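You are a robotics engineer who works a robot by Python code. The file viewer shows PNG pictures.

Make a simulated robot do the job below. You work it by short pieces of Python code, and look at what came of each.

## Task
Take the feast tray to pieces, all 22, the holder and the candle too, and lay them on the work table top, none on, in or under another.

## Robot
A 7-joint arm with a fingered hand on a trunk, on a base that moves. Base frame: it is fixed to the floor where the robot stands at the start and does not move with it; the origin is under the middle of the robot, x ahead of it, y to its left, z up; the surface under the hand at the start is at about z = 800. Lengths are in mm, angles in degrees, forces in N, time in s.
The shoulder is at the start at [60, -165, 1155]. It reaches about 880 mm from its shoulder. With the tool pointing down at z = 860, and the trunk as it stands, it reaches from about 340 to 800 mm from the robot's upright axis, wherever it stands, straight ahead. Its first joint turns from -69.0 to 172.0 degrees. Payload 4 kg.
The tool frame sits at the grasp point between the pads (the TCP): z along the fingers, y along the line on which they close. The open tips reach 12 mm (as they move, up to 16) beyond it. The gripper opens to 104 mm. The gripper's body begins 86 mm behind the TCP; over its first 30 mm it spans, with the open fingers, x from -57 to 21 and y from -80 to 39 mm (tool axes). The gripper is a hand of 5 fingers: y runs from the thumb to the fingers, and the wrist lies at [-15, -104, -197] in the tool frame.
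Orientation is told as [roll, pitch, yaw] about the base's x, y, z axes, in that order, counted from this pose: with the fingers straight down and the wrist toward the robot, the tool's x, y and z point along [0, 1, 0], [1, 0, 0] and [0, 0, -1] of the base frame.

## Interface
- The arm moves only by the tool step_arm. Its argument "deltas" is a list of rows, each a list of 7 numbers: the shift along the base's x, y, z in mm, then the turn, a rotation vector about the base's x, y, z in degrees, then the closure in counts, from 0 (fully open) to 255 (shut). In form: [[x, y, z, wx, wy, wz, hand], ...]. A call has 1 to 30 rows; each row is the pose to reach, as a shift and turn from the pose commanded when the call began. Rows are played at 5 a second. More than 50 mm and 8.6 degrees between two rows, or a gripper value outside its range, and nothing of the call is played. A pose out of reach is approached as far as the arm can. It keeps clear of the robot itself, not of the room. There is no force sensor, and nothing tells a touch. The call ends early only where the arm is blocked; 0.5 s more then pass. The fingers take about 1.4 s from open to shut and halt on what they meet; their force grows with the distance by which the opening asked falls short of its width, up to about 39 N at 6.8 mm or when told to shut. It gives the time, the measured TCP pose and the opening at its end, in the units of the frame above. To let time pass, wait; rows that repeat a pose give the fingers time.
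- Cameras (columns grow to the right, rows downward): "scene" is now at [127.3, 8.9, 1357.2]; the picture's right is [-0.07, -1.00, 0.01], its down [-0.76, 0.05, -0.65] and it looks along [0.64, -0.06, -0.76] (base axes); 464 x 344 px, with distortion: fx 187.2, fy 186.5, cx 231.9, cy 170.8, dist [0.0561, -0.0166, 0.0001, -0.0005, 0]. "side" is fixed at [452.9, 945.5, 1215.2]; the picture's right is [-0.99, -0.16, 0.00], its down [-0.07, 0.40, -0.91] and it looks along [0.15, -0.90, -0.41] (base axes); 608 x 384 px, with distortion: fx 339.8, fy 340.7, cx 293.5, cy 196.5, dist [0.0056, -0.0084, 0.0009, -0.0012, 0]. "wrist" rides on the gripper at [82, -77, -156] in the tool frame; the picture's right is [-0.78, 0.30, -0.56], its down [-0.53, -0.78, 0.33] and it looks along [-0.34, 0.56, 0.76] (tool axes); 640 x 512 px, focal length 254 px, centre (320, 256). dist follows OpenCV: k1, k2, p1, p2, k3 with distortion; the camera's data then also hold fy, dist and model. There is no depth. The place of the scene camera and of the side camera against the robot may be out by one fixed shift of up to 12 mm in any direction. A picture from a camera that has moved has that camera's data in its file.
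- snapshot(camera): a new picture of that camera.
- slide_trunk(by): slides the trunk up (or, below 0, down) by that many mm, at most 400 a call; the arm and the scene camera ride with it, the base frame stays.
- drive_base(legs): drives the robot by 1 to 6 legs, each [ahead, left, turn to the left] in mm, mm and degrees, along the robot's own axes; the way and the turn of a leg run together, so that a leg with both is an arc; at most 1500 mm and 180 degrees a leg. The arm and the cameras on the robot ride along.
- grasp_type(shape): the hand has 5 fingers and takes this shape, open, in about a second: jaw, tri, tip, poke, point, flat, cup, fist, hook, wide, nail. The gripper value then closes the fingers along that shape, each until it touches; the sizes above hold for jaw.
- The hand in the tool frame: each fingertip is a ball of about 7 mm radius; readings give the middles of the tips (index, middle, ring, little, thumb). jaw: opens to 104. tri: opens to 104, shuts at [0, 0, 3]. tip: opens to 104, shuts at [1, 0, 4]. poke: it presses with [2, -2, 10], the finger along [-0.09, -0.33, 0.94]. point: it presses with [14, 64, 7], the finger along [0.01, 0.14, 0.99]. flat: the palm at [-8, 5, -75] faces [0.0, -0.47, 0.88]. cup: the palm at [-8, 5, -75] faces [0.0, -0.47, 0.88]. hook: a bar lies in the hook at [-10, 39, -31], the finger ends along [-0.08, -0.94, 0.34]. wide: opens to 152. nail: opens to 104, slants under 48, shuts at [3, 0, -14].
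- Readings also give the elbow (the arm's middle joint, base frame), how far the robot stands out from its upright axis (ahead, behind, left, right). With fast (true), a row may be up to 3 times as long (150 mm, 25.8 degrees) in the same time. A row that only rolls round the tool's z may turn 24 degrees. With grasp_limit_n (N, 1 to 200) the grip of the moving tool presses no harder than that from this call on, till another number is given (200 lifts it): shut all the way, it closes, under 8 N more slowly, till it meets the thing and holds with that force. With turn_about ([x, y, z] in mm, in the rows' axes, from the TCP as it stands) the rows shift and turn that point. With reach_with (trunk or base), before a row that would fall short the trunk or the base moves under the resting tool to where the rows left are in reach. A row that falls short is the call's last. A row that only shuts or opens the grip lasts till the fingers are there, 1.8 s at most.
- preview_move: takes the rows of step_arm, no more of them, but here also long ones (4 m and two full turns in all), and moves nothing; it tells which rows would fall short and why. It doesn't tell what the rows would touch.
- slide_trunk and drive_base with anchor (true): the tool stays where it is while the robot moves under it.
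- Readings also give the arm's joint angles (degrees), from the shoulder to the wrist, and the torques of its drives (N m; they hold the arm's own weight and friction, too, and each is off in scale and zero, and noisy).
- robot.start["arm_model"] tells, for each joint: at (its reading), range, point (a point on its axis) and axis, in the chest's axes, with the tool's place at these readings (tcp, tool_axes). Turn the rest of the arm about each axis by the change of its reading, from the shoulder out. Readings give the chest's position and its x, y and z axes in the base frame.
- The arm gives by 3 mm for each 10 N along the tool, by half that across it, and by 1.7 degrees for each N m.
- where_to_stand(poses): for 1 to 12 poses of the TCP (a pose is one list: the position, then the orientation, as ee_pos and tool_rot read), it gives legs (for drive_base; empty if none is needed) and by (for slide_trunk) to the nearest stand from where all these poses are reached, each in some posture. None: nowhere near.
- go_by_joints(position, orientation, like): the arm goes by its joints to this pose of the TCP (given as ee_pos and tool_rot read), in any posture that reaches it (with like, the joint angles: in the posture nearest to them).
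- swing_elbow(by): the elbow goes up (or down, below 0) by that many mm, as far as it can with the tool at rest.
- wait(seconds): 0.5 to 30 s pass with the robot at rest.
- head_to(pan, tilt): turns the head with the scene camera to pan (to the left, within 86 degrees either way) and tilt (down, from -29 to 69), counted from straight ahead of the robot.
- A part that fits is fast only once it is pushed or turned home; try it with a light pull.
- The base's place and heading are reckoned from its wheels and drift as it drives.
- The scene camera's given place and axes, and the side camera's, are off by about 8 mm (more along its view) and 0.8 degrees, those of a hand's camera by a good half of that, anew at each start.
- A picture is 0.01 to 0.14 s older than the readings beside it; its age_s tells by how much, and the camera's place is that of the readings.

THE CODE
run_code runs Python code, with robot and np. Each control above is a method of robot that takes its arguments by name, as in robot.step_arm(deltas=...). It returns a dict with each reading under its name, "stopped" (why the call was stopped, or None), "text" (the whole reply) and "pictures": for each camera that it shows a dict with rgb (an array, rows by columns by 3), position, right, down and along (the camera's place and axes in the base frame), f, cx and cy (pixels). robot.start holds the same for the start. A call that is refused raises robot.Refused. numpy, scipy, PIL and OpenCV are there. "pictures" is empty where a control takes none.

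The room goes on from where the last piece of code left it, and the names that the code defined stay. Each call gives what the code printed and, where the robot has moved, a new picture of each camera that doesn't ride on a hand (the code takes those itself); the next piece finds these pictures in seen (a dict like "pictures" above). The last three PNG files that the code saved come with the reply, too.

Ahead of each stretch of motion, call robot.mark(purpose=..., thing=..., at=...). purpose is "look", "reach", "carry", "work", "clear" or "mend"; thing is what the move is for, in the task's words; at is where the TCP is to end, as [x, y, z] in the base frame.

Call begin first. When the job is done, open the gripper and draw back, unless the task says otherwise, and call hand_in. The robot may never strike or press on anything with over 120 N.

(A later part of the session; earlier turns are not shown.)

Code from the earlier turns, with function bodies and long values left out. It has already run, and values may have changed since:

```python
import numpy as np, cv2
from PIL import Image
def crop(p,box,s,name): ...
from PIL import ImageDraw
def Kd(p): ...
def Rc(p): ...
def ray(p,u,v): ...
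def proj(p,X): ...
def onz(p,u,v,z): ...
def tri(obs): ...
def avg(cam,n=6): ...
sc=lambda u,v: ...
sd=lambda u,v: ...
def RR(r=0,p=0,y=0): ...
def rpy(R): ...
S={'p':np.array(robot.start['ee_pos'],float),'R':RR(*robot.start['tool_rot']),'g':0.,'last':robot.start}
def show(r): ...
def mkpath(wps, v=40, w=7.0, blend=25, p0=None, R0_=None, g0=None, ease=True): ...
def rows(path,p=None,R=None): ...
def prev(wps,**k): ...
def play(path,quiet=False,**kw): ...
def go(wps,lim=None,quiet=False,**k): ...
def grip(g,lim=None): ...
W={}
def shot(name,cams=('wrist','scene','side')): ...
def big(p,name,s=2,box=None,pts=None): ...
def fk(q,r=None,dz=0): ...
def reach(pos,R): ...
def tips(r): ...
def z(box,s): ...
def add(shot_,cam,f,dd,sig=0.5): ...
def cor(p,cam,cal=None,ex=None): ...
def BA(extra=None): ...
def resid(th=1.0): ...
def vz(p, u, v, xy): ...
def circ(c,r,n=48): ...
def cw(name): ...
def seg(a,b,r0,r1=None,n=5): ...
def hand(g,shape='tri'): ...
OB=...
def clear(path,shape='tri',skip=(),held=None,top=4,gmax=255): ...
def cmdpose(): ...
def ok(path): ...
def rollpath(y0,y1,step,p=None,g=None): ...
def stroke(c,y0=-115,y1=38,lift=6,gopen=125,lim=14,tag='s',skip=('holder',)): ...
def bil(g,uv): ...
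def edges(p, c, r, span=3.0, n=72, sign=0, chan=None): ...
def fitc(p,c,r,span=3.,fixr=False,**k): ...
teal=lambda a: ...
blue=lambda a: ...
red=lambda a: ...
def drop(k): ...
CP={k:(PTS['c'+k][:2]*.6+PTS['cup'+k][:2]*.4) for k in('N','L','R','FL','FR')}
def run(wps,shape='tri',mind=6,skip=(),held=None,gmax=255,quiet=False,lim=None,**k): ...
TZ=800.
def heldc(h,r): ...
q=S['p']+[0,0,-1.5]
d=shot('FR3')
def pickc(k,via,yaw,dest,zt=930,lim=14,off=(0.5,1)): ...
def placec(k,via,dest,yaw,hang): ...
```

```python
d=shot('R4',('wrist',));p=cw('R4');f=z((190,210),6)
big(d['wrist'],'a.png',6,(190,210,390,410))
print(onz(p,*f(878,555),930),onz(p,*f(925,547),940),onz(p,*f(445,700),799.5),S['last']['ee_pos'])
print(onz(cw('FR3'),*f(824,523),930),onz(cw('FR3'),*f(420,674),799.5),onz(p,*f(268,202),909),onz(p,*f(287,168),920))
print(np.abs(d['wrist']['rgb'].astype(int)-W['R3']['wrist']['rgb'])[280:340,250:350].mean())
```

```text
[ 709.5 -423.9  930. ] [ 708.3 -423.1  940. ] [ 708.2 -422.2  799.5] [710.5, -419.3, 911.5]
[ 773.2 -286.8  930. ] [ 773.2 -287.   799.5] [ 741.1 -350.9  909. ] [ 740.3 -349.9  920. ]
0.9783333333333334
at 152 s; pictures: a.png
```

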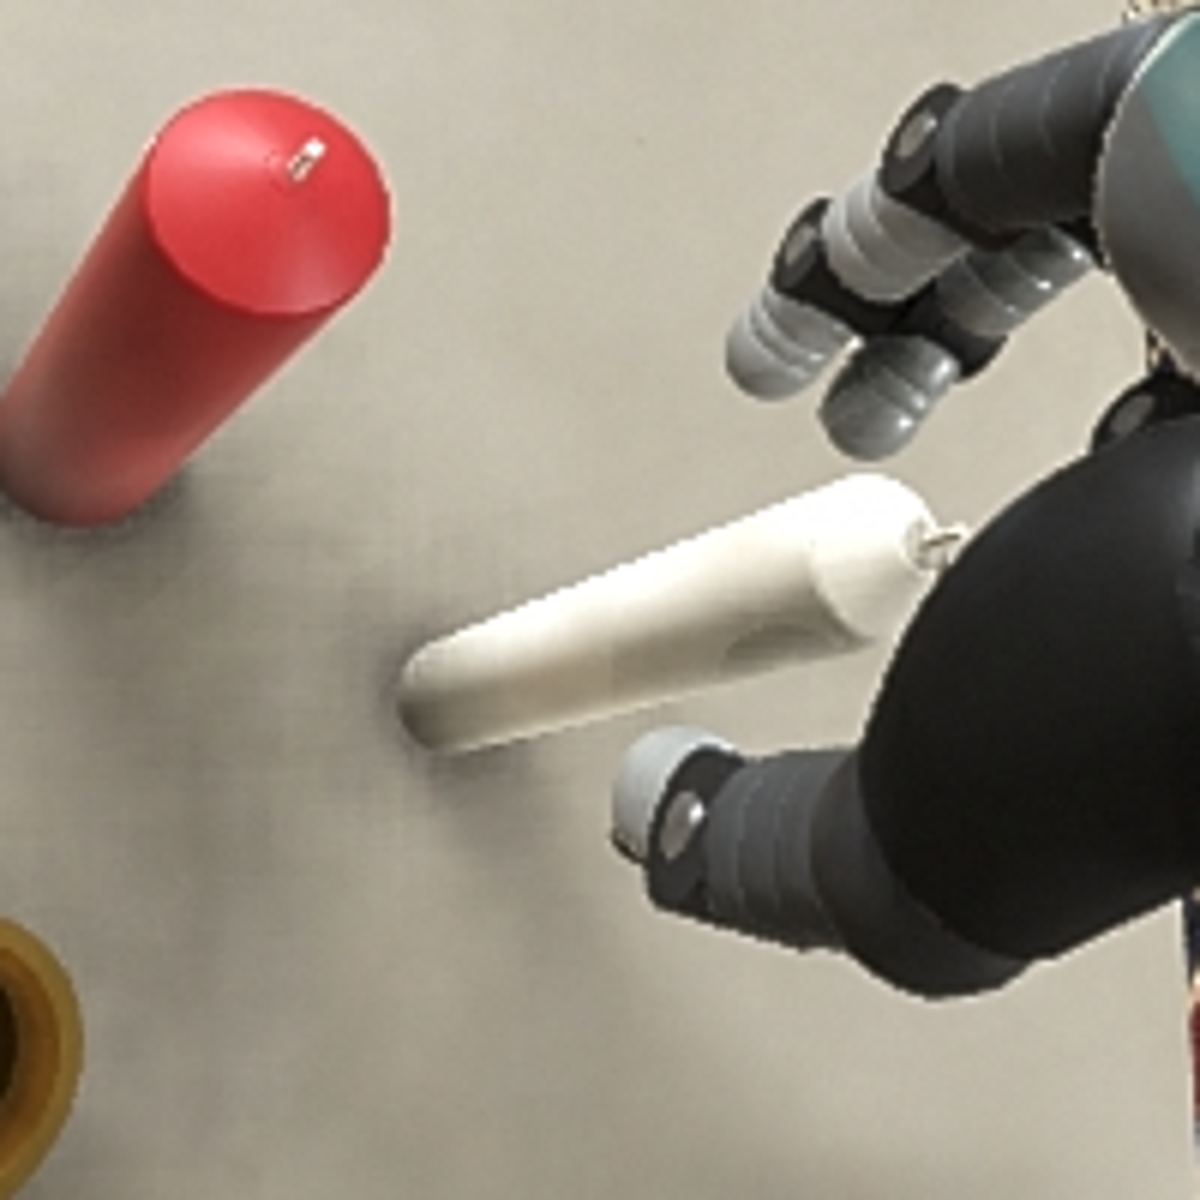

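```python
OB['cR']=(708.7,-422.8,TZ,947,11)
def static(p,R,g,shape='tri',skip=(),held=None):
    sv=dict(S);S.update(p=np.array(p,float),R=R,g=g)
    import io,contextlib
    b=io.StringIO()
    with contextlib.redirect_stdout(b): c=clear([(np.array(p,float),R,g)],shape,skip=skip,held=held,top=2)
    S.update(sv);return b.getvalue().strip()
for y in range(-100,50,15): print(y,static((*CP['N'],930),RR(0,0,y),150,skip=('cN',)))
big(W['hold4']['wrist'],'a.png',7,(300,360,480,490))
big(W['hold6']['wrist'],'b.png',5,(50,120,220,340))
big(W['hold0']['wrist'],'c.png',7,(230,400,390,512))
```

```text
-100 clear [('sprigO', (18.4, 0, [0.0, -46.0, -57.0])), ('sprigW', (20.0, 0, [10.0, 40.0, -46.0]))]
-85 clear [('sprigW', (13.7, 0, [10.0, 40.0, -46.0])), ('sprigO', (29.5, 0, [0.0, -46.0, -57.0]))]
-70 clear [('sprigW', (10.5, 0, [-7.0, 48.0, -46.0])), ('sprigWs', (37.0, 0, [8.0, 38.0, -22.0]))]
-55 clear [('sprigW', (5.0, 0, [-7.0, 48.0, -46.0])), ('sprigWs', (35.9, 0, [-8.0, 43.0, -30.0]))]
-40 clear [('sprigW', (5.9, 0, [-7.0, 48.0, -46.0])), ('sprigWs', (34.8, 0, [-8.0, 43.0, -30.0]))]
-25 clear [('sprigW', (10.0, 0, [-42.0, 24.0, -99.0])), ('sprigWs', (38.5, 0, [-8.0, 40.0, -22.0]))]
-10 clear [('sprigW', (2.2, 0, [-42.0, 24.0, -99.0])), ('sprigO', (33.3, 0, [10.0, 40.0, -46.0]))]
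5 clear [('sprigW', (-0.0, 0, [-42.0, 24.0, -99.0])), ('sprigO', (24.3, 0, [10.0, 40.0, -46.0]))]
20 clear [('sprigW', (4.3, 0, [-42.0, 24.0, -99.0])), ('sprigO', (18.1, 0, [10.0, 40.0, -46.0]))]
35 clear [('sprigW', (9.6, 0, [-40.0, 10.0, -106.0])), ('sprigO', (14.8, 0, [-7.0, 48.0, -46.0]))]
at 152 s; pictures: a.png, b.png, c.png
```

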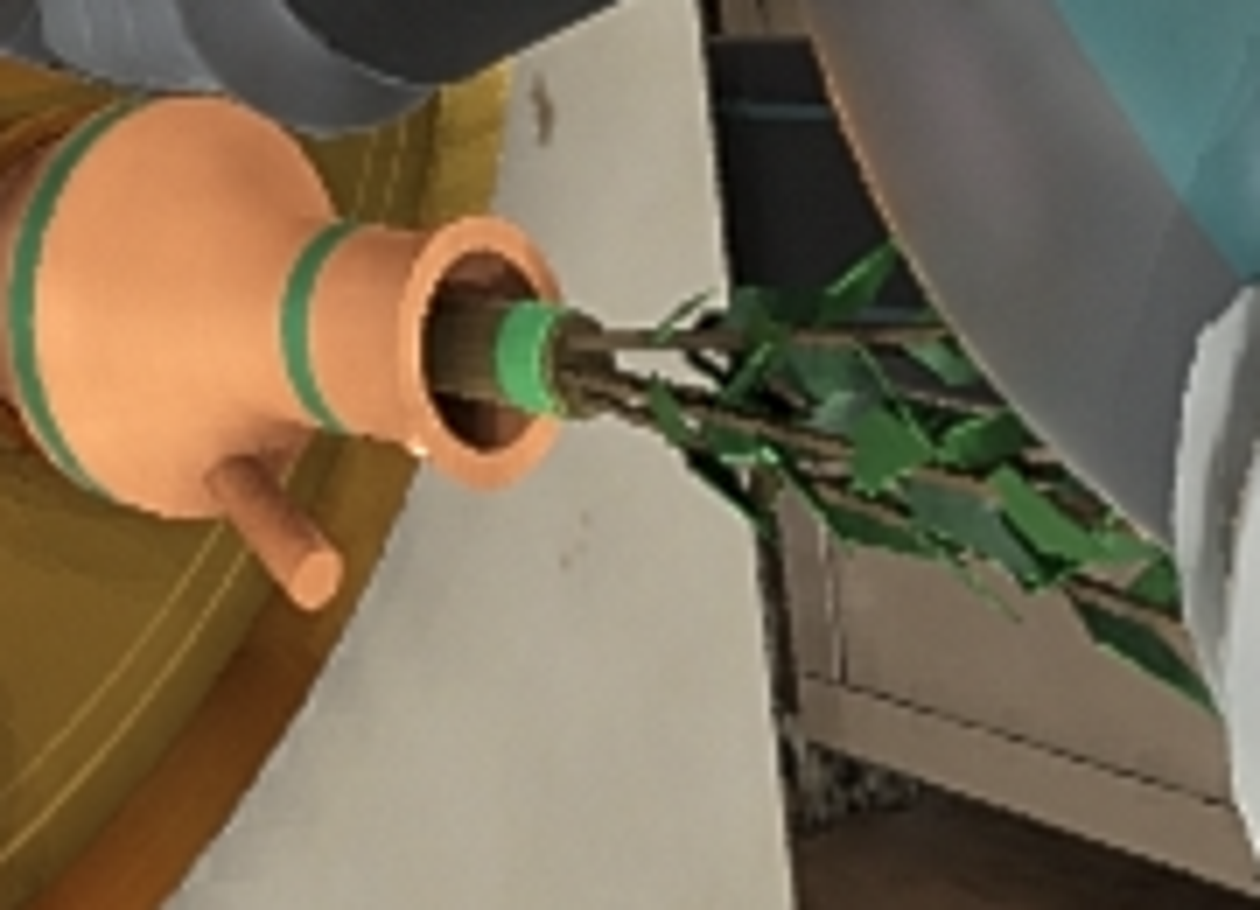

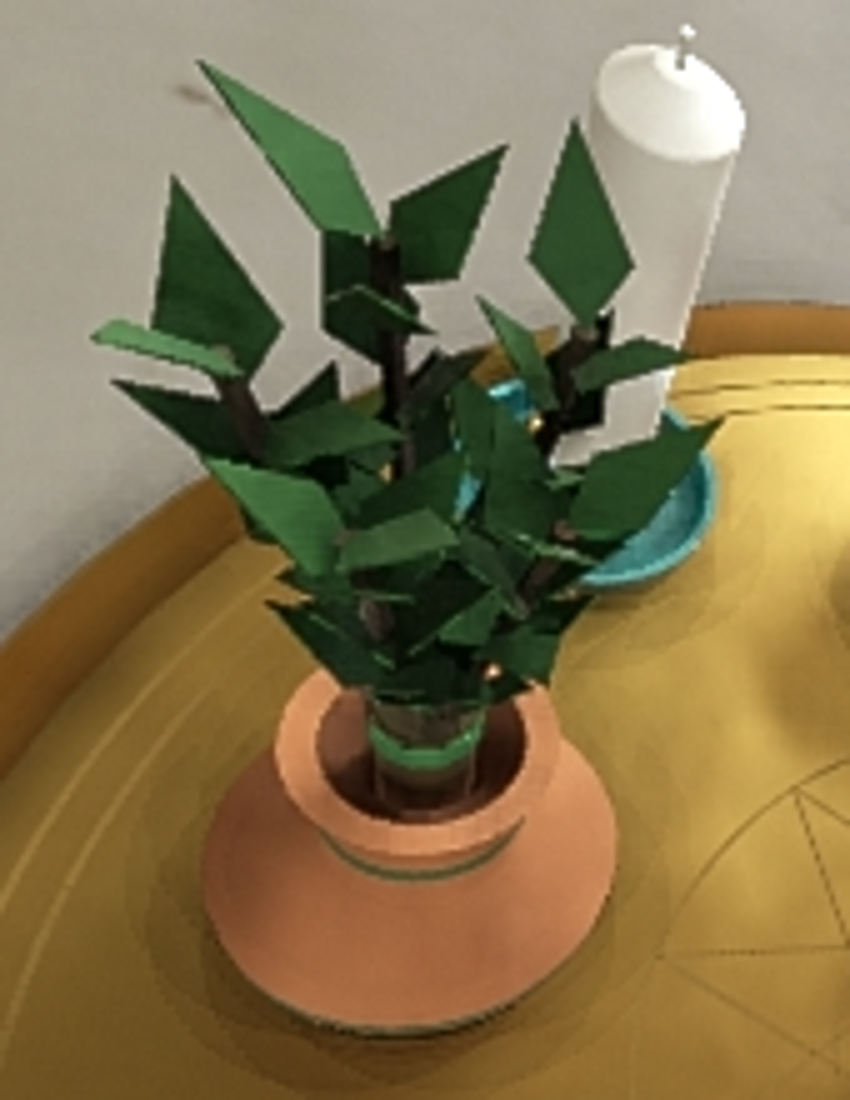

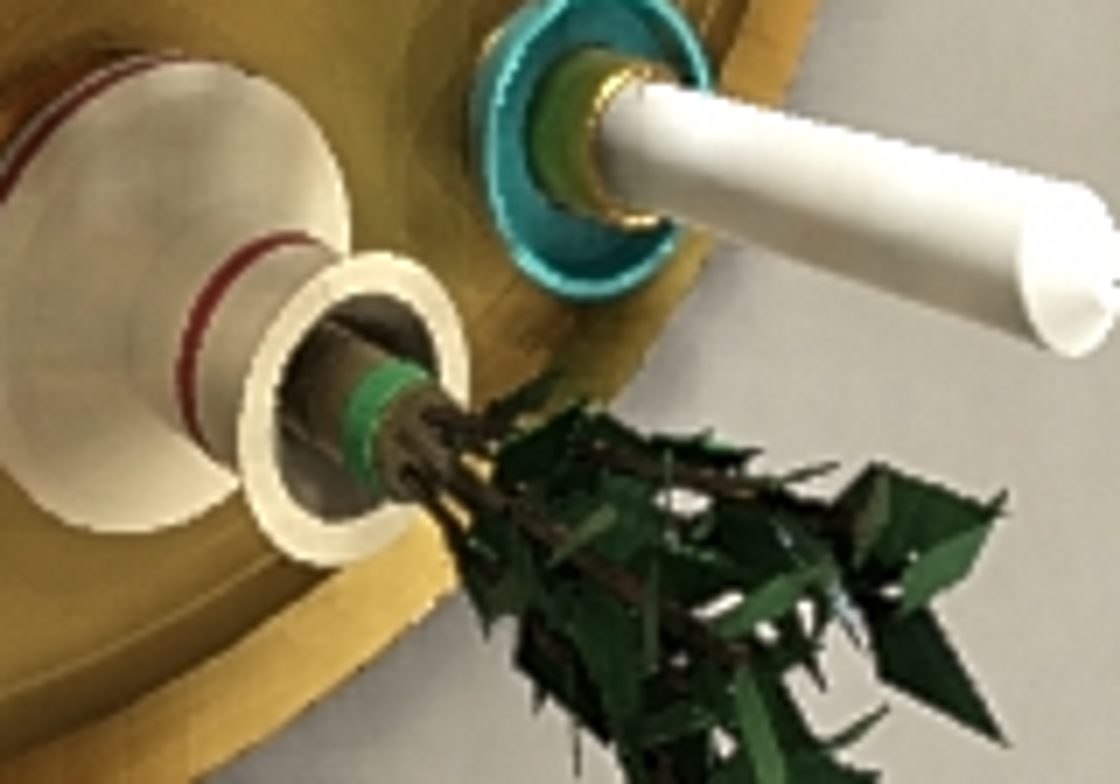

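```python
pts=np.r_[circ((484,-148,1025),30),circ((484,-148,980),22),circ((499,0,1025),27),circ((499,0,980),22)]
big(cw('red0'),'a.png',4,(70,320,330,512),pts)
big(cor(W['start']['scene'],'scene'),'b.png',10,(200,120,300,200),pts)
big(cw('R0'),'c.png',2,None,pts)
```

```text
at 152 s; pictures: a.png, b.png, c.png
```

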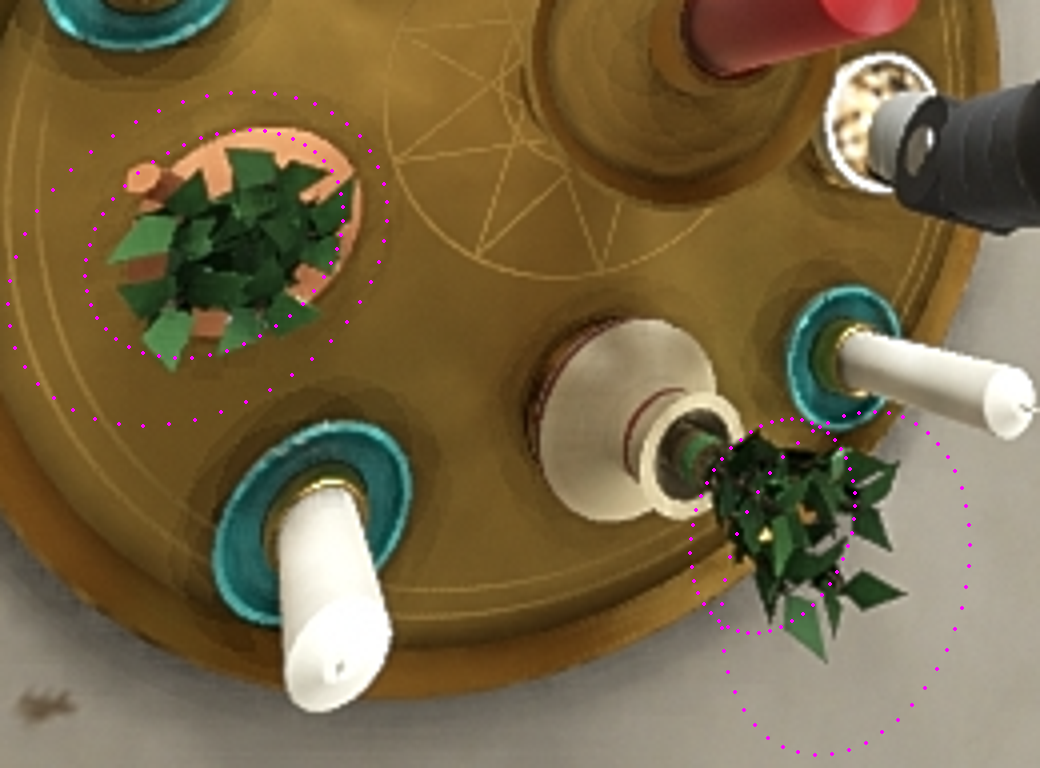

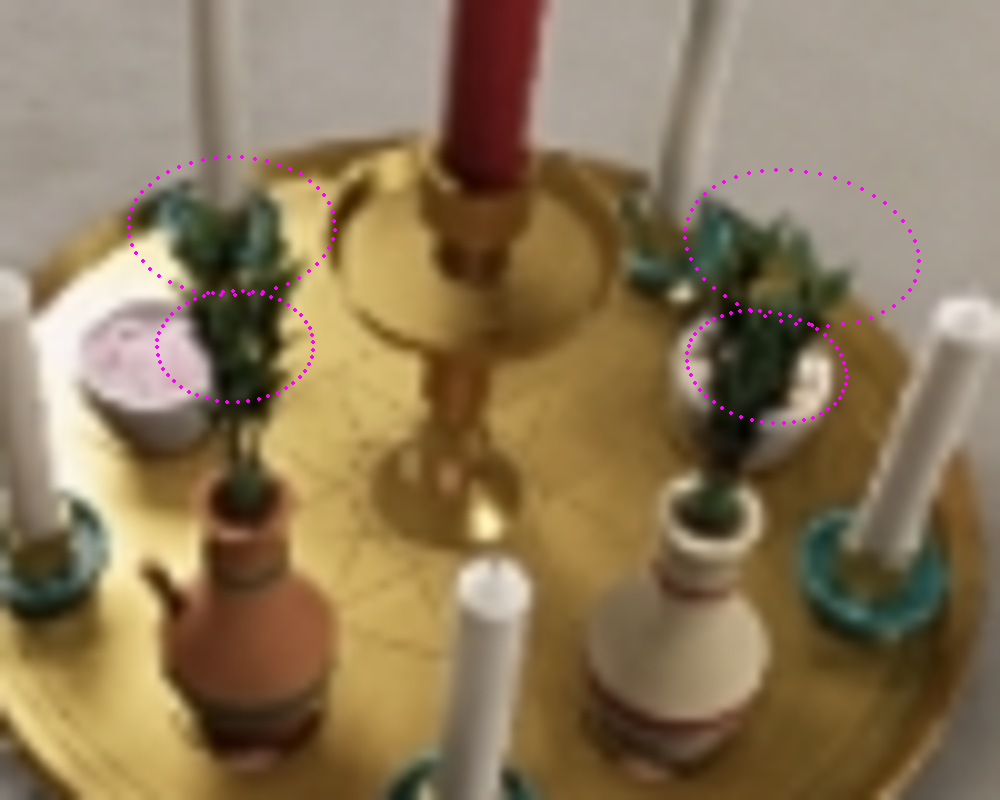

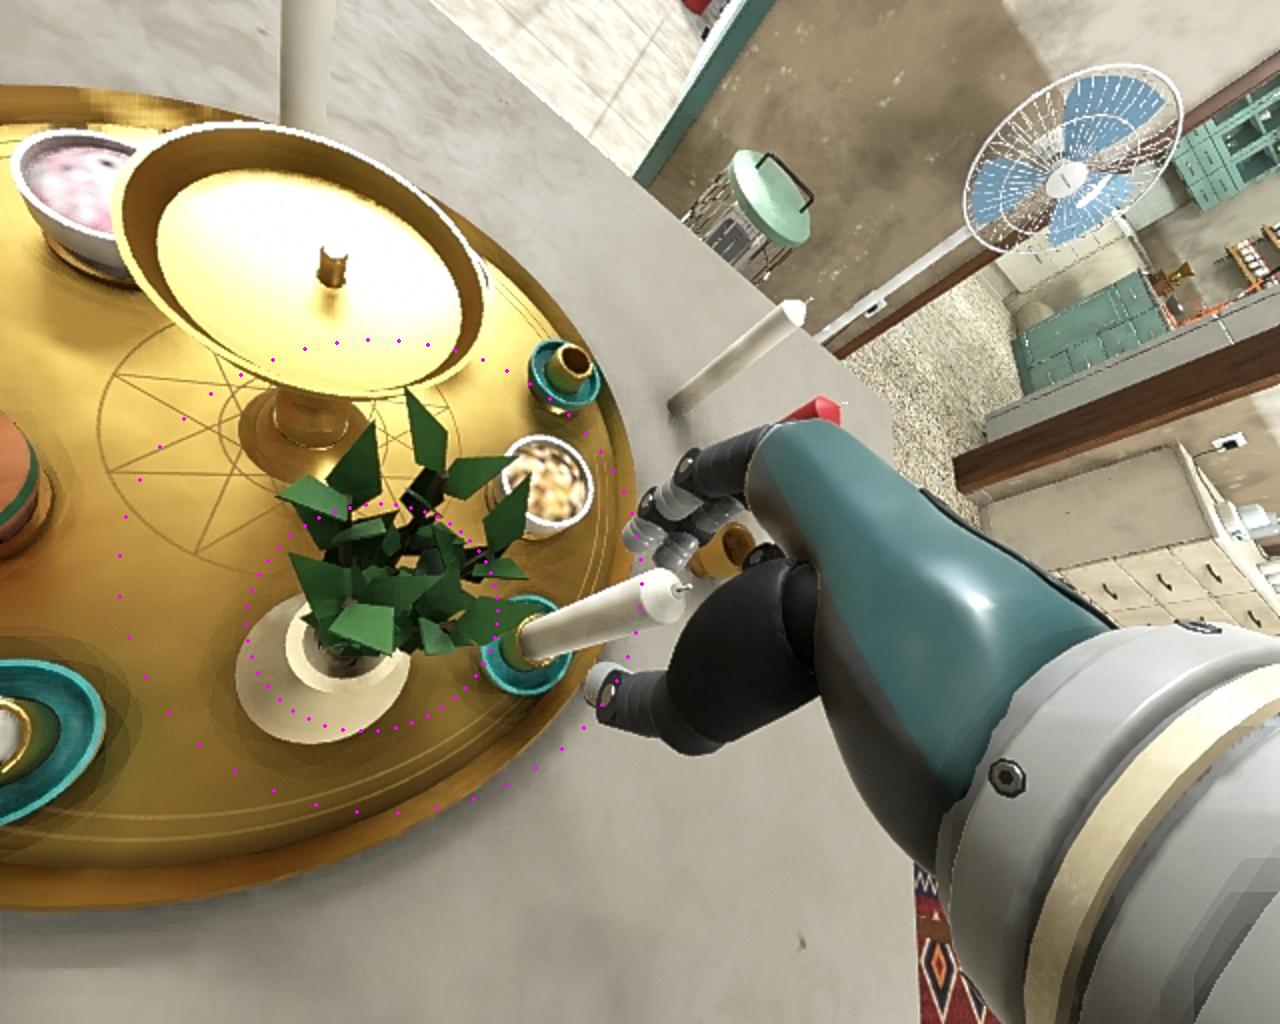

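```python
OB['sprigW']=(487,-147,945,1024,23);OB['sprigO']=(499,-1,945,1026,22)
pickc('N',[((712,-418,975),None,None,25),((560,-250,1060),RR(0,0,-22),None),((440,-85,1060),RR(0,0,-25),None)],-25,(600,310),off=(-0.5,0.5))
```

```text
clear [('cR', (7.3, 0, [-25.0, -1.0, -46.0])), ('cN', (9.0, 19, [-25.0, -1.0, -46.0])), ('sprigW', (19.5, 17, [-7.0, 49.0, -46.0]))]
t 156.9 pos [433.6, -70.4, 929.8] rot [0.0, -0.3, -24.5] w 44.0 stop None | cmd [433.8 -68.7 930. ] [  0.   0. -25.]
  q [115.3, 33.4, -122.0, 131.9, -117.7, 82.6, -54.1] tq [10.13, -0.54, 5.57, -1.05, -0.54, 0.29, 0.04] elbow [331.7, -337.2, 1261.8]
t 158.7 pos [434.5, -70.3, 929.0] rot [0.0, -0.3, -24.6] w 10.5 stop None | cmd [433.8 -68.7 930. ] [  0.   0. -25.]
  q [115.3, 33.5, -122.0, 131.8, -117.7, 82.5, -54.2] tq [9.59, -1.49, 6.1, -0.1, -0.29, 0.37, 0.0] elbow [327.8, -340.0, 1263.1]
  tips [[8.7, 12.0, 5.7], [-9.1, 12.2, 3.9], [-24.6, -6.5, -57.2], [-35.9, -7.9, -63.2], [0.5, -14.8, 2.8]]
t 160.2 pos [434.8, -69.2, 979.7] rot [0.0, -0.3, -24.6] w 9.6 stop None | cmd [433.8 -68.7 980. ] [  0.   0. -25.]
  q [120.8, 35.6, -117.2, 131.7, -109.6, 84.5, -59.7] tq [9.1, -1.04, 6.0, -1.43, -0.43, 0.24, 0.01] elbow [313.5, -349.7, 1287.3]
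[[9.6, 11.5, 4.6], [-9.5, 10.8, 1.9], [-25.7, -3.9, -65.8], [-36.7, -5.0, -70.2], [-0.8, -15.3, 3.3]]
at 160 s; pictures: scene, side, a.png
```

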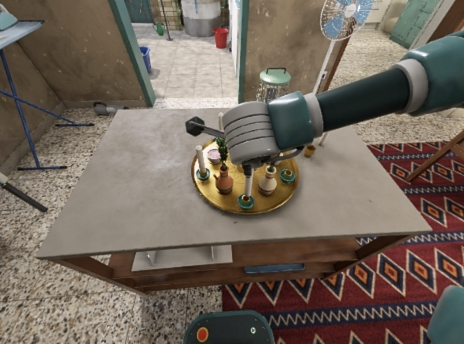

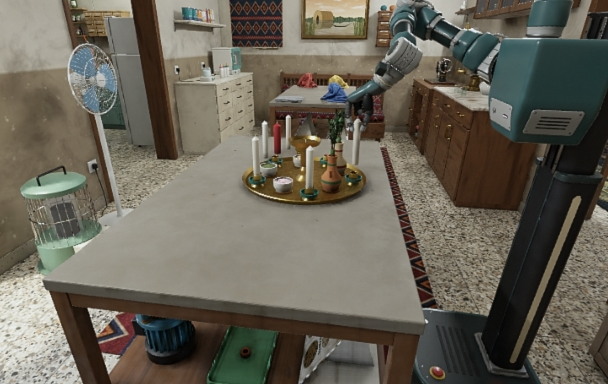

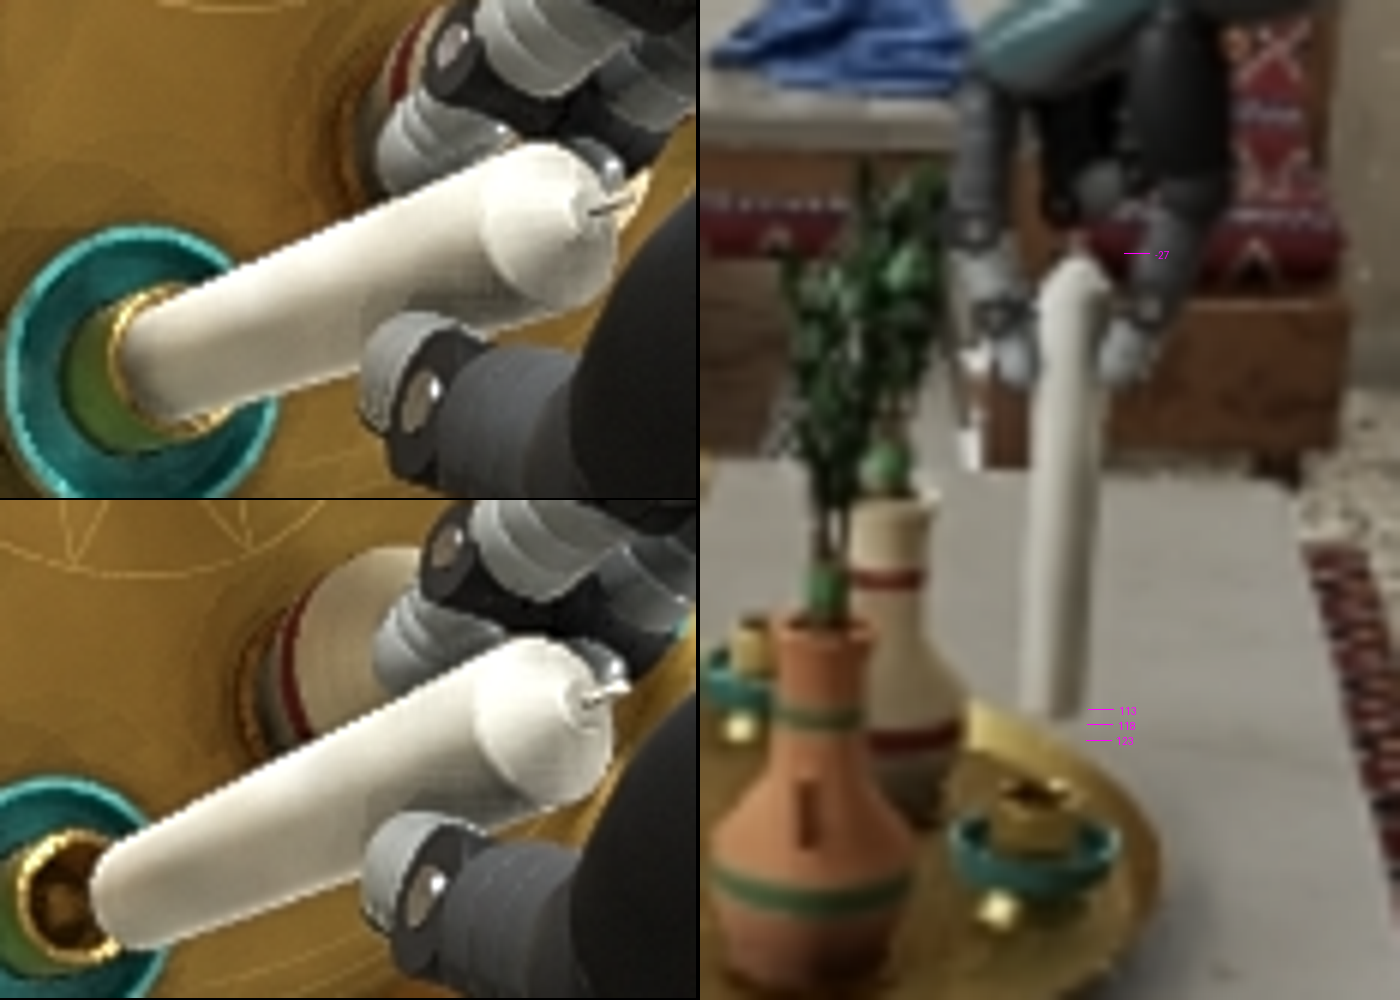

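```python
def placec(k,via,dest,yaw,hang):
    nm='white candle, '+{'N':'near','L':'left','R':'right','FL':'far left'}[k]
    zt=TZ+hang-1.5
    r=run(via+[((*dest,zt+22),RR(0,0,yaw),None),((*dest,zt),None,None,8)],held=heldc(hang,10),gmax=215)
    robot.mark(purpose='clear',thing=nm,at=[*dest,975])
    q=S['p']
    r=play([(q,S['R'],200),(q,S['R'],145)],quiet=True)
    d=shot(k+'3',('wrist',));big(d['wrist'],'b.png',6,(190,210,390,410));OB['c'+k]=(*dest,TZ,947,11)
placec('N',[((395,-40,1000),RR(0,0,-20),None),((400,90,1005),RR(0,0,0),None),((560,290,975),RR(0,0,25),None)],(592,318),28,114)
```

```text
clear [('sprigW', (27.8, 0, [-7.0, 42.0, -46.0])), ('postN', (29.5, 0, [0.0, 0.0, 104.0])), ('sprigO', (36.2, 3, [-7.0, 42.0, -46.0]))]
t 164.1 pos [592.7, 316.4, 913.5] rot [-0.2, 0.0, 28.2] w 8.3 stop None | cmd [592.  318.  912.5] [ 0.  0. 28.]
  q [90.0, -16.9, -95.0, 51.2, -113.0, 58.7, -131.6] tq [12.05, -0.12, 5.37, -0.47, -0.23, -0.53, 0.04] elbow [377.1, -43.9, 1130.1]
at 166 s; pictures: scene, side, b.png
```

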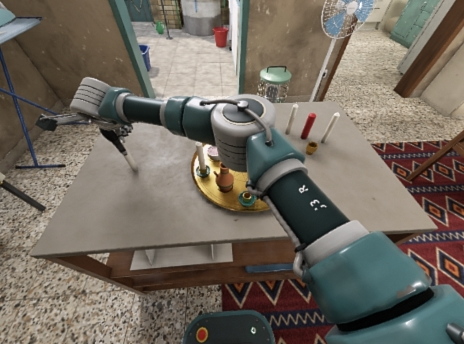

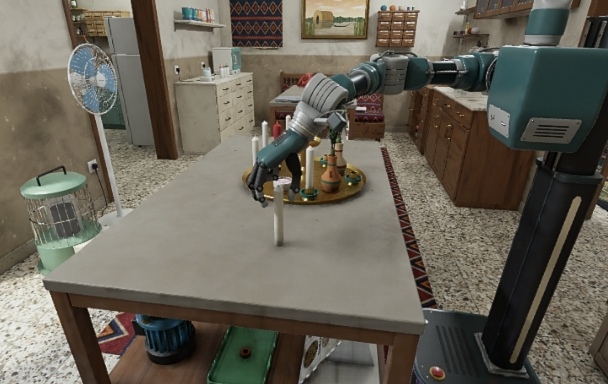

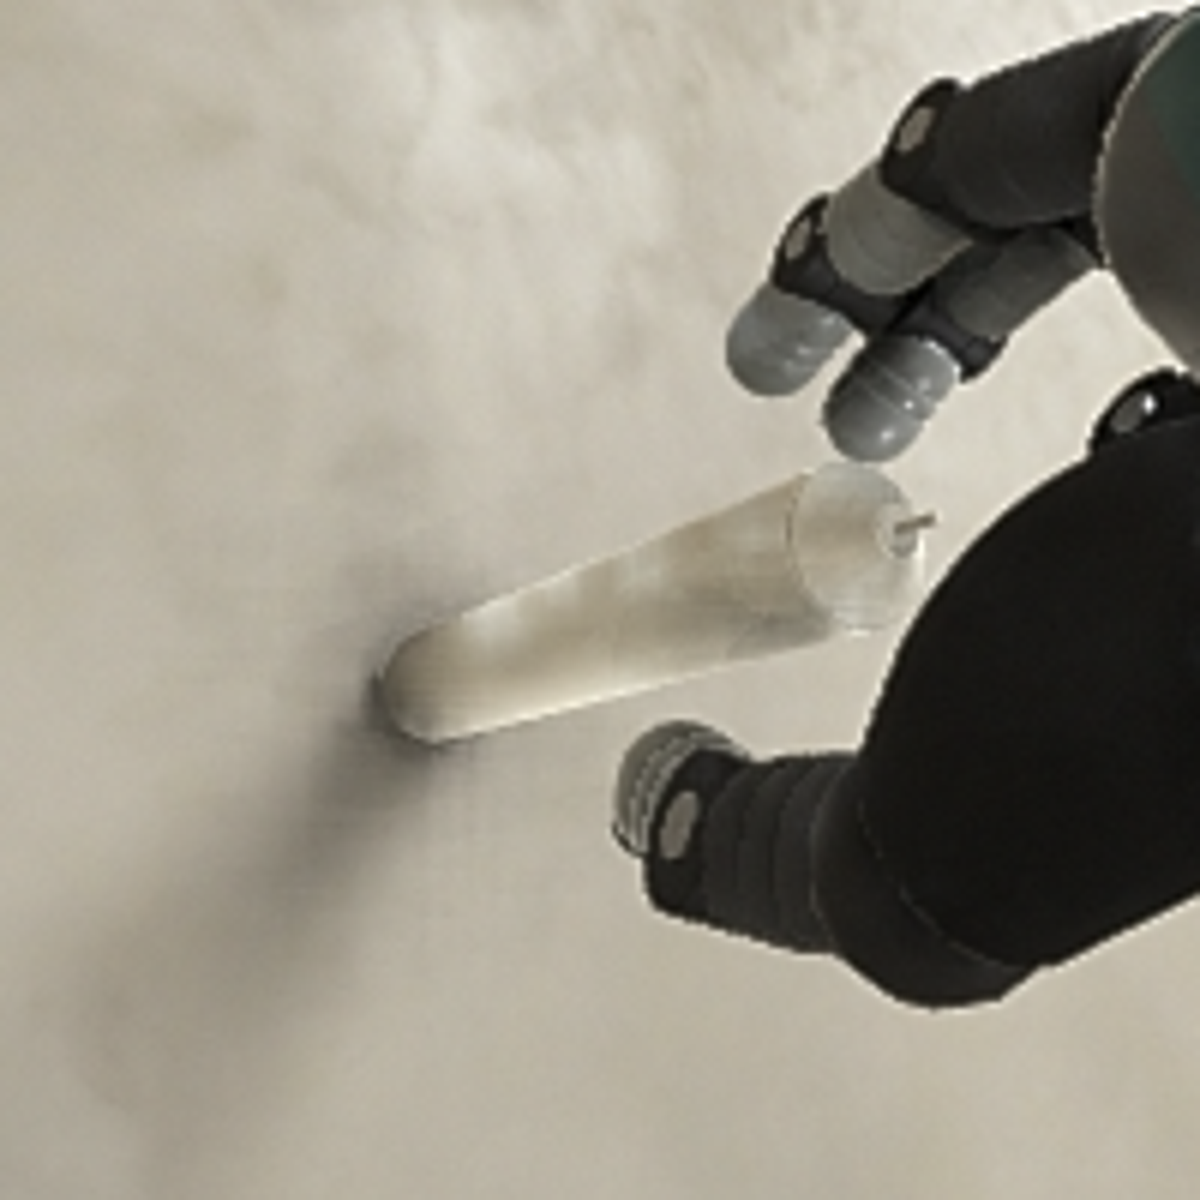

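```python
best=None
for y in range(-45,31,15): print(y,static((*CP['L'],930),RR(0,0,y),145,skip=('cL',)))
for y in range(-30,31,15): print(y,static((*CP['FL'],930),RR(0,0,y),145,skip=('cFL','cL')))
```

```text
-45 clear [('sprigO', (14.6, 0, [-40.0, 10.0, -106.0])), ('sprigOs', (43.9, 0, [-41.0, 13.0, -46.0]))]
-30 clear [('sprigO', (18.1, 0, [-39.0, -4.0, -113.0])), ('sprigOs', (44.5, 0, [-41.0, -8.0, -47.0]))]
-15 clear [('sprigO', (17.9, 0, [-41.0, -15.0, -70.0])), ('sprigOs', (46.0, 0, [-41.0, -8.0, -47.0]))]
0 clear [('sprigO', (18.6, 0, [-36.0, -31.0, -128.0])), ('sprigOs', (51.2, 0, [-41.0, -8.0, -47.0]))]
15 clear [('sprigO', (19.4, 0, [-34.0, -45.0, -135.0])), ('sprigOs', (47.0, 0, [0.0, -38.0, -21.0]))]
30 clear [('sprigO', (13.9, 0, [0.0, -47.0, -57.0])), ('sprigOs', (39.8, 0, [0.0, -38.0, -21.0]))]
-30 clear [('dish', (71.3, 0, [-41.0, -8.0, -47.0])), ('postFL', (82.5, 0, [0.0, -29.0, 3.0]))]
-15 clear [('dish', (73.4, 0, [0.0, -38.0, -21.0])), ('postFL', (82.5, 0, [0.0, -29.0, 3.0]))]
0 clear [('dish', (66.1, 0, [0.0, -38.0, -21.0])), ('postFL', (82.5, 0, [0.0, -29.0, 3.0]))]
15 clear [('dish', (61.3, 0, [0.0, -38.0, -21.0])), ('postFL', (82.5, 0, [0.0, -29.0, 3.0]))]
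30 clear [('dish', (59.6, 0, [0.0, -38.0, -21.0])), ('postFL', (82.5, 0, [0.0, -29.0, 3.0]))]
at 166 s; pictures: none, as the robot has not moved
```

```python
pickc('L',[((592,318,975),None,None,25),((570,190,1010),RR(0,0,15),None)],5,(645,258),off=(0,1))
```

```text
clear [('cL', (8.4, 12, [-25.0, -1.0, -46.0])), ('cN', (10.4, 0, [0.0, -29.0, 3.0])), ('sprigO', (19.0, 12, [-36.0, -31.0, -128.0]))]
t 169.1 pos [557.6, 71.0, 928.2] rot [-0.1, -0.2, 5.5] w 45.3 stop None | cmd [556.5  72.4 930. ] [0. 0. 5.]
  q [96.2, 21.8, -98.5, 101.2, -122.0, 73.7, -98.9] tq [12.19, 0.03, 8.07, -0.75, -0.6, -0.16, 0.08] elbow [381.6, -274.3, 1161.1]
t 171.1 pos [557.3, 71.0, 928.3] rot [-0.1, -0.2, 5.5] w 12.9 stop None | cmd [556.5  72.4 930. ] [0. 0. 5.]
  q [96.2, 21.8, -98.5, 101.2, -122.0, 73.8, -98.9] tq [11.93, 0.92, 7.85, -0.24, -0.5, -0.07, 0.05] elbow [380.4, -271.4, 1162.7]
  tips [[9.2, 11.7, 3.5], [-8.6, 11.2, 3.5], [-24.6, -7.7, -56.5], [-36.5, -7.9, -62.7], [0.1, -16.2, 2.9]]
t 172.6 pos [558.0, 71.2, 979.9] rot [-0.1, 0.1, 5.0] w 11.2 stop None | cmd [556.5  72.4 980. ] [0. 0. 5.]
  q [100.5, 21.9, -95.1, 100.3, -116.1, 77.1, -101.9] tq [12.74, 0.22, 8.83, -1.06, -0.52, -0.35, -0.01] elbow [377.2, -273.3, 1184.1]
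[[8.8, 10.2, 4.2], [-10.0, 11.5, 2.8], [-24.7, -4.6, -65.0], [-36.9, -6.1, -70.5], [-0.3, -15.0, 3.9]]
at 173 s; pictures: scene, side, a.png
```

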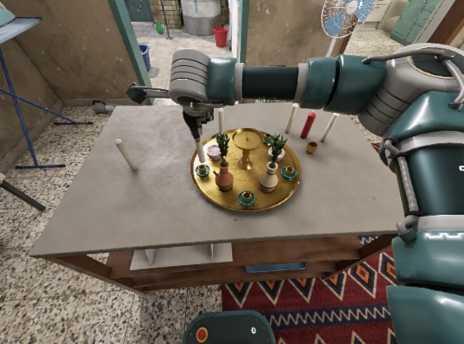

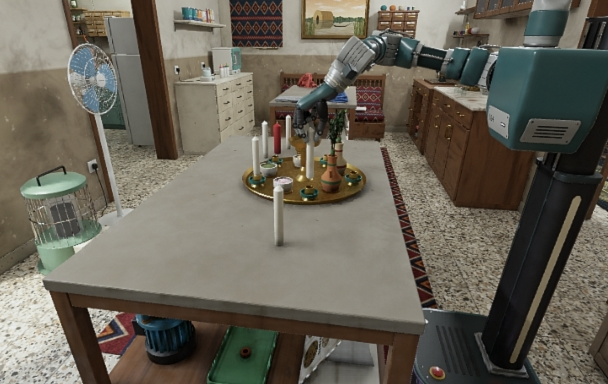

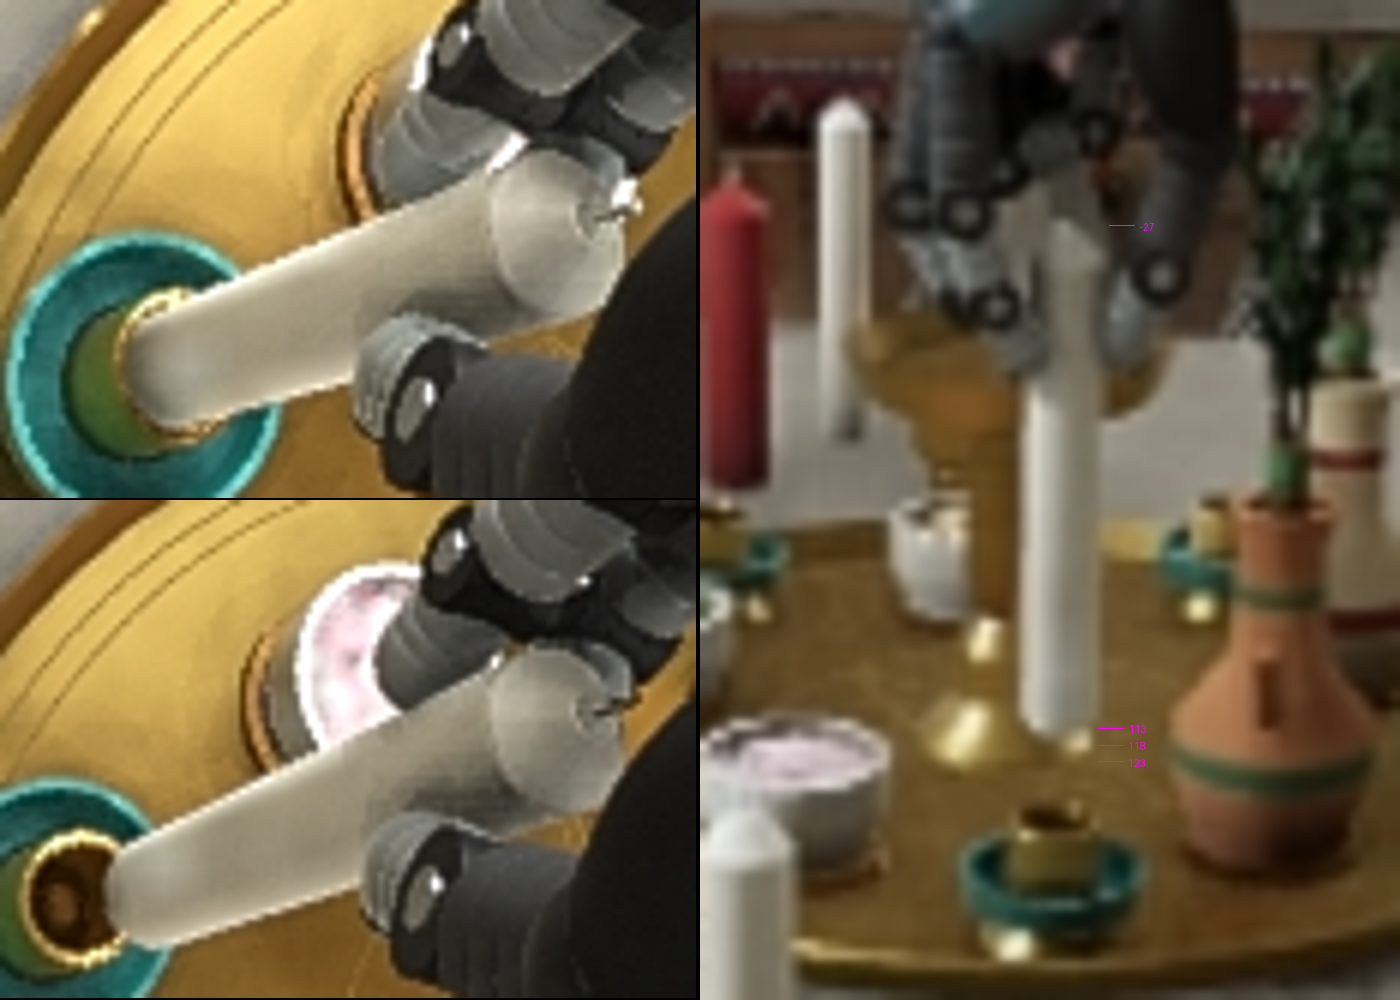

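```python
placec('L',[((590,150,988),RR(0,0,12),None),((638,248,970),RR(0,0,22),None)],(642,258),23,112.5)
```

```text
clear [('postL', (29.9, 0, [0.0, 0.0, 102.0])), ('sprigO', (33.3, 0, [-41.0, -12.0, -58.0])), ('cupL', (41.9, 0, [0.0, 0.0, 102.0]))]
t 175.3 pos [642.4, 257.0, 912.7] rot [0.1, -0.2, 23.1] w 11.9 stop None | cmd [642. 258. 911.] [ 0.  0. 23.]
  q [90.1, -11.0, -95.1, 50.1, -111.8, 57.7, -133.7] tq [12.48, 0.15, 5.22, -0.46, -0.16, -0.57, -0.03] elbow [388.1, -82.3, 1123.6]
at 177 s; pictures: scene, side, b.png
```

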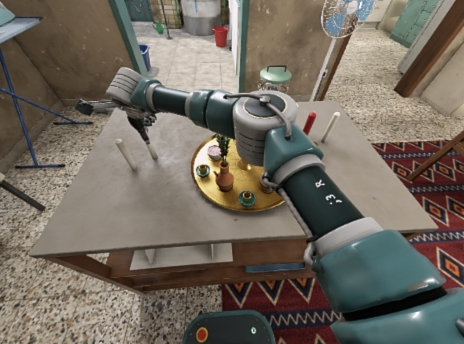

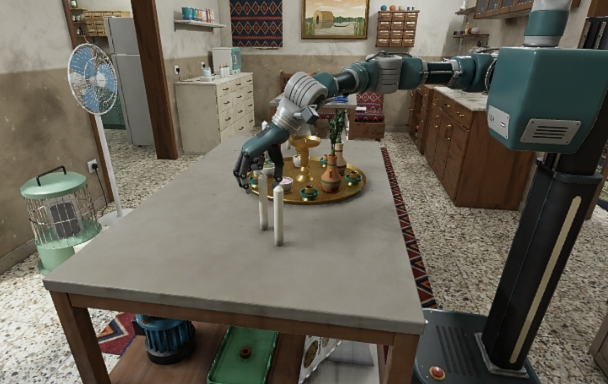

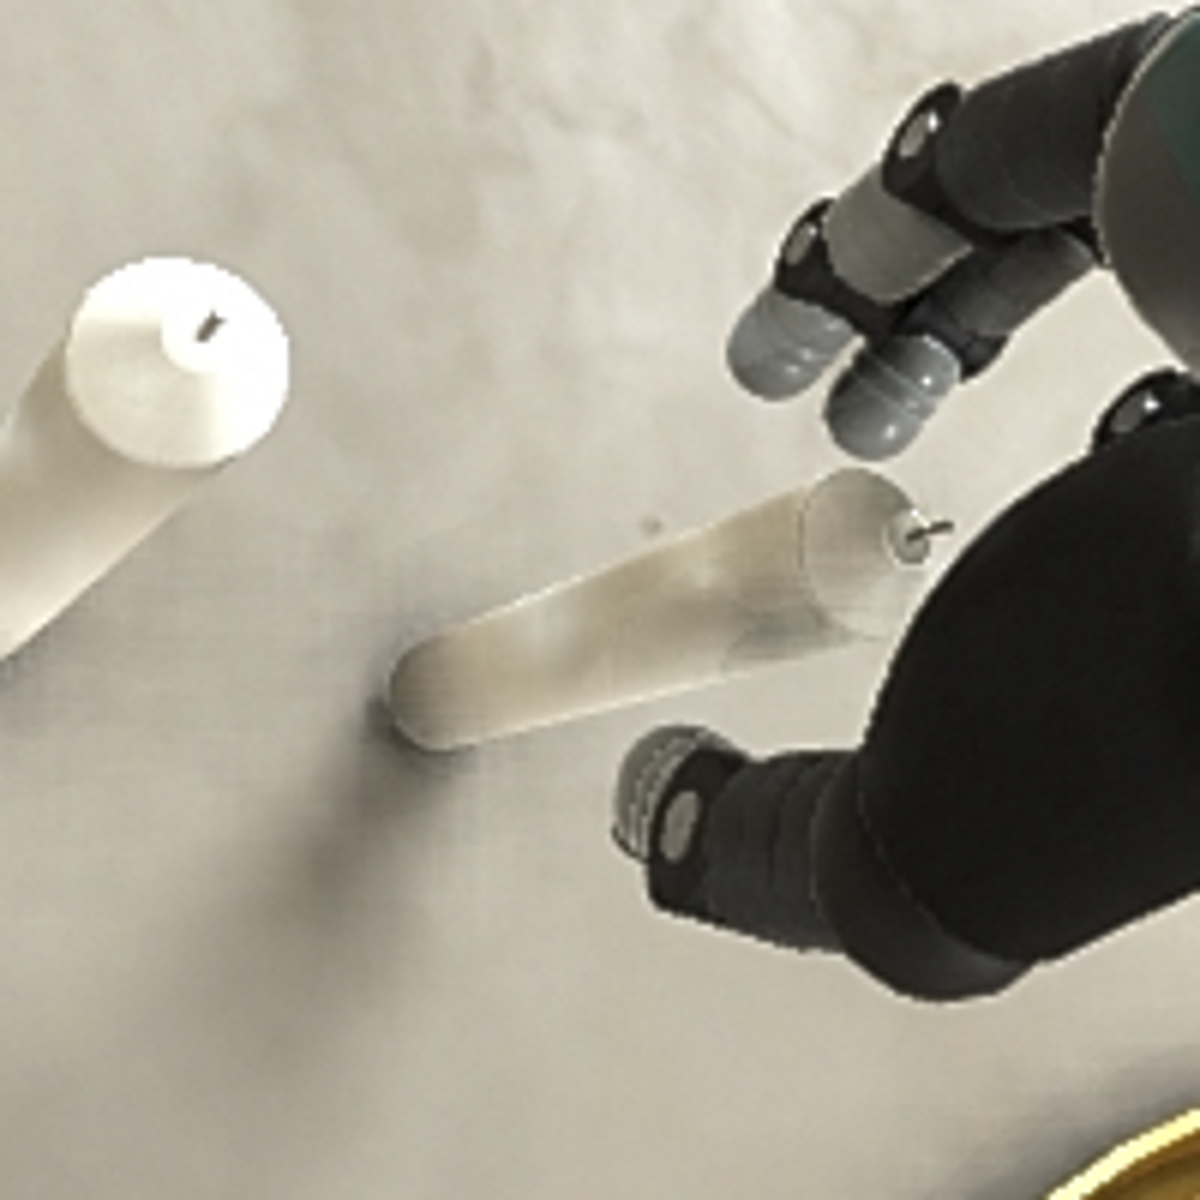

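```python
pickc('FL',[((642,258,975),None,None,25),((690,110,1005),RR(0,0,12),None)],5,(688,195),off=(0.3,1.2))
```

```text
clear [('cFL', (8.2, 13, [-25.0, -1.0, -46.0])), ('cL', (10.0, 0, [-25.0, -1.0, -46.0])), ('cN', (54.4, 0, [0.0, -38.0, -21.0]))]
t 180.6 pos [728.0, -0.5, 929.8] rot [0.1, -0.1, 5.2] w 45.1 stop None | cmd [727.9   0.3 930. ] [0. 0. 5.]
  q [92.1, 16.9, -95.5, 61.2, -111.3, 58.8, -132.9] tq [14.6, 0.59, 7.2, -0.27, -0.33, -0.65, 0.07] elbow [392.0, -246.1, 1137.7]
t 182.4 pos [728.0, -0.6, 929.6] rot [0.1, 0.0, 5.2] w 11.1 stop None | cmd [727.9   0.3 930. ] [0. 0. 5.]
  q [92.1, 17.0, -95.5, 61.3, -111.4, 58.8, -132.8] tq [14.7, 0.68, 6.98, -0.2, -0.2, -0.53, 0.05] elbow [392.0, -246.1, 1137.7]
  tips [[8.7, 10.8, 4.6], [-8.3, 10.8, 4.8], [-24.5, -7.4, -56.7], [-36.3, -8.3, -62.8], [0.2, -15.9, 4.1]]
t 183.8 pos [729.1, -1.5, 980.6] rot [0.1, -0.1, 5.2] w 7.9 stop None | cmd [727.9   0.3 980. ] [0. 0. 5.]
  q [96.0, 16.8, -93.6, 60.6, -108.2, 62.8, -135.6] tq [14.51, -0.13, 7.47, -0.92, -0.28, -0.66, 0.0] elbow [389.3, -248.0, 1163.6]
[[10.2, 10.7, 5.1], [-8.3, 10.8, 4.8], [-24.4, -5.0, -64.7], [-37.5, -6.2, -69.9], [0.0, -14.9, 2.8]]
at 184 s; pictures: scene, side, a.png
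```

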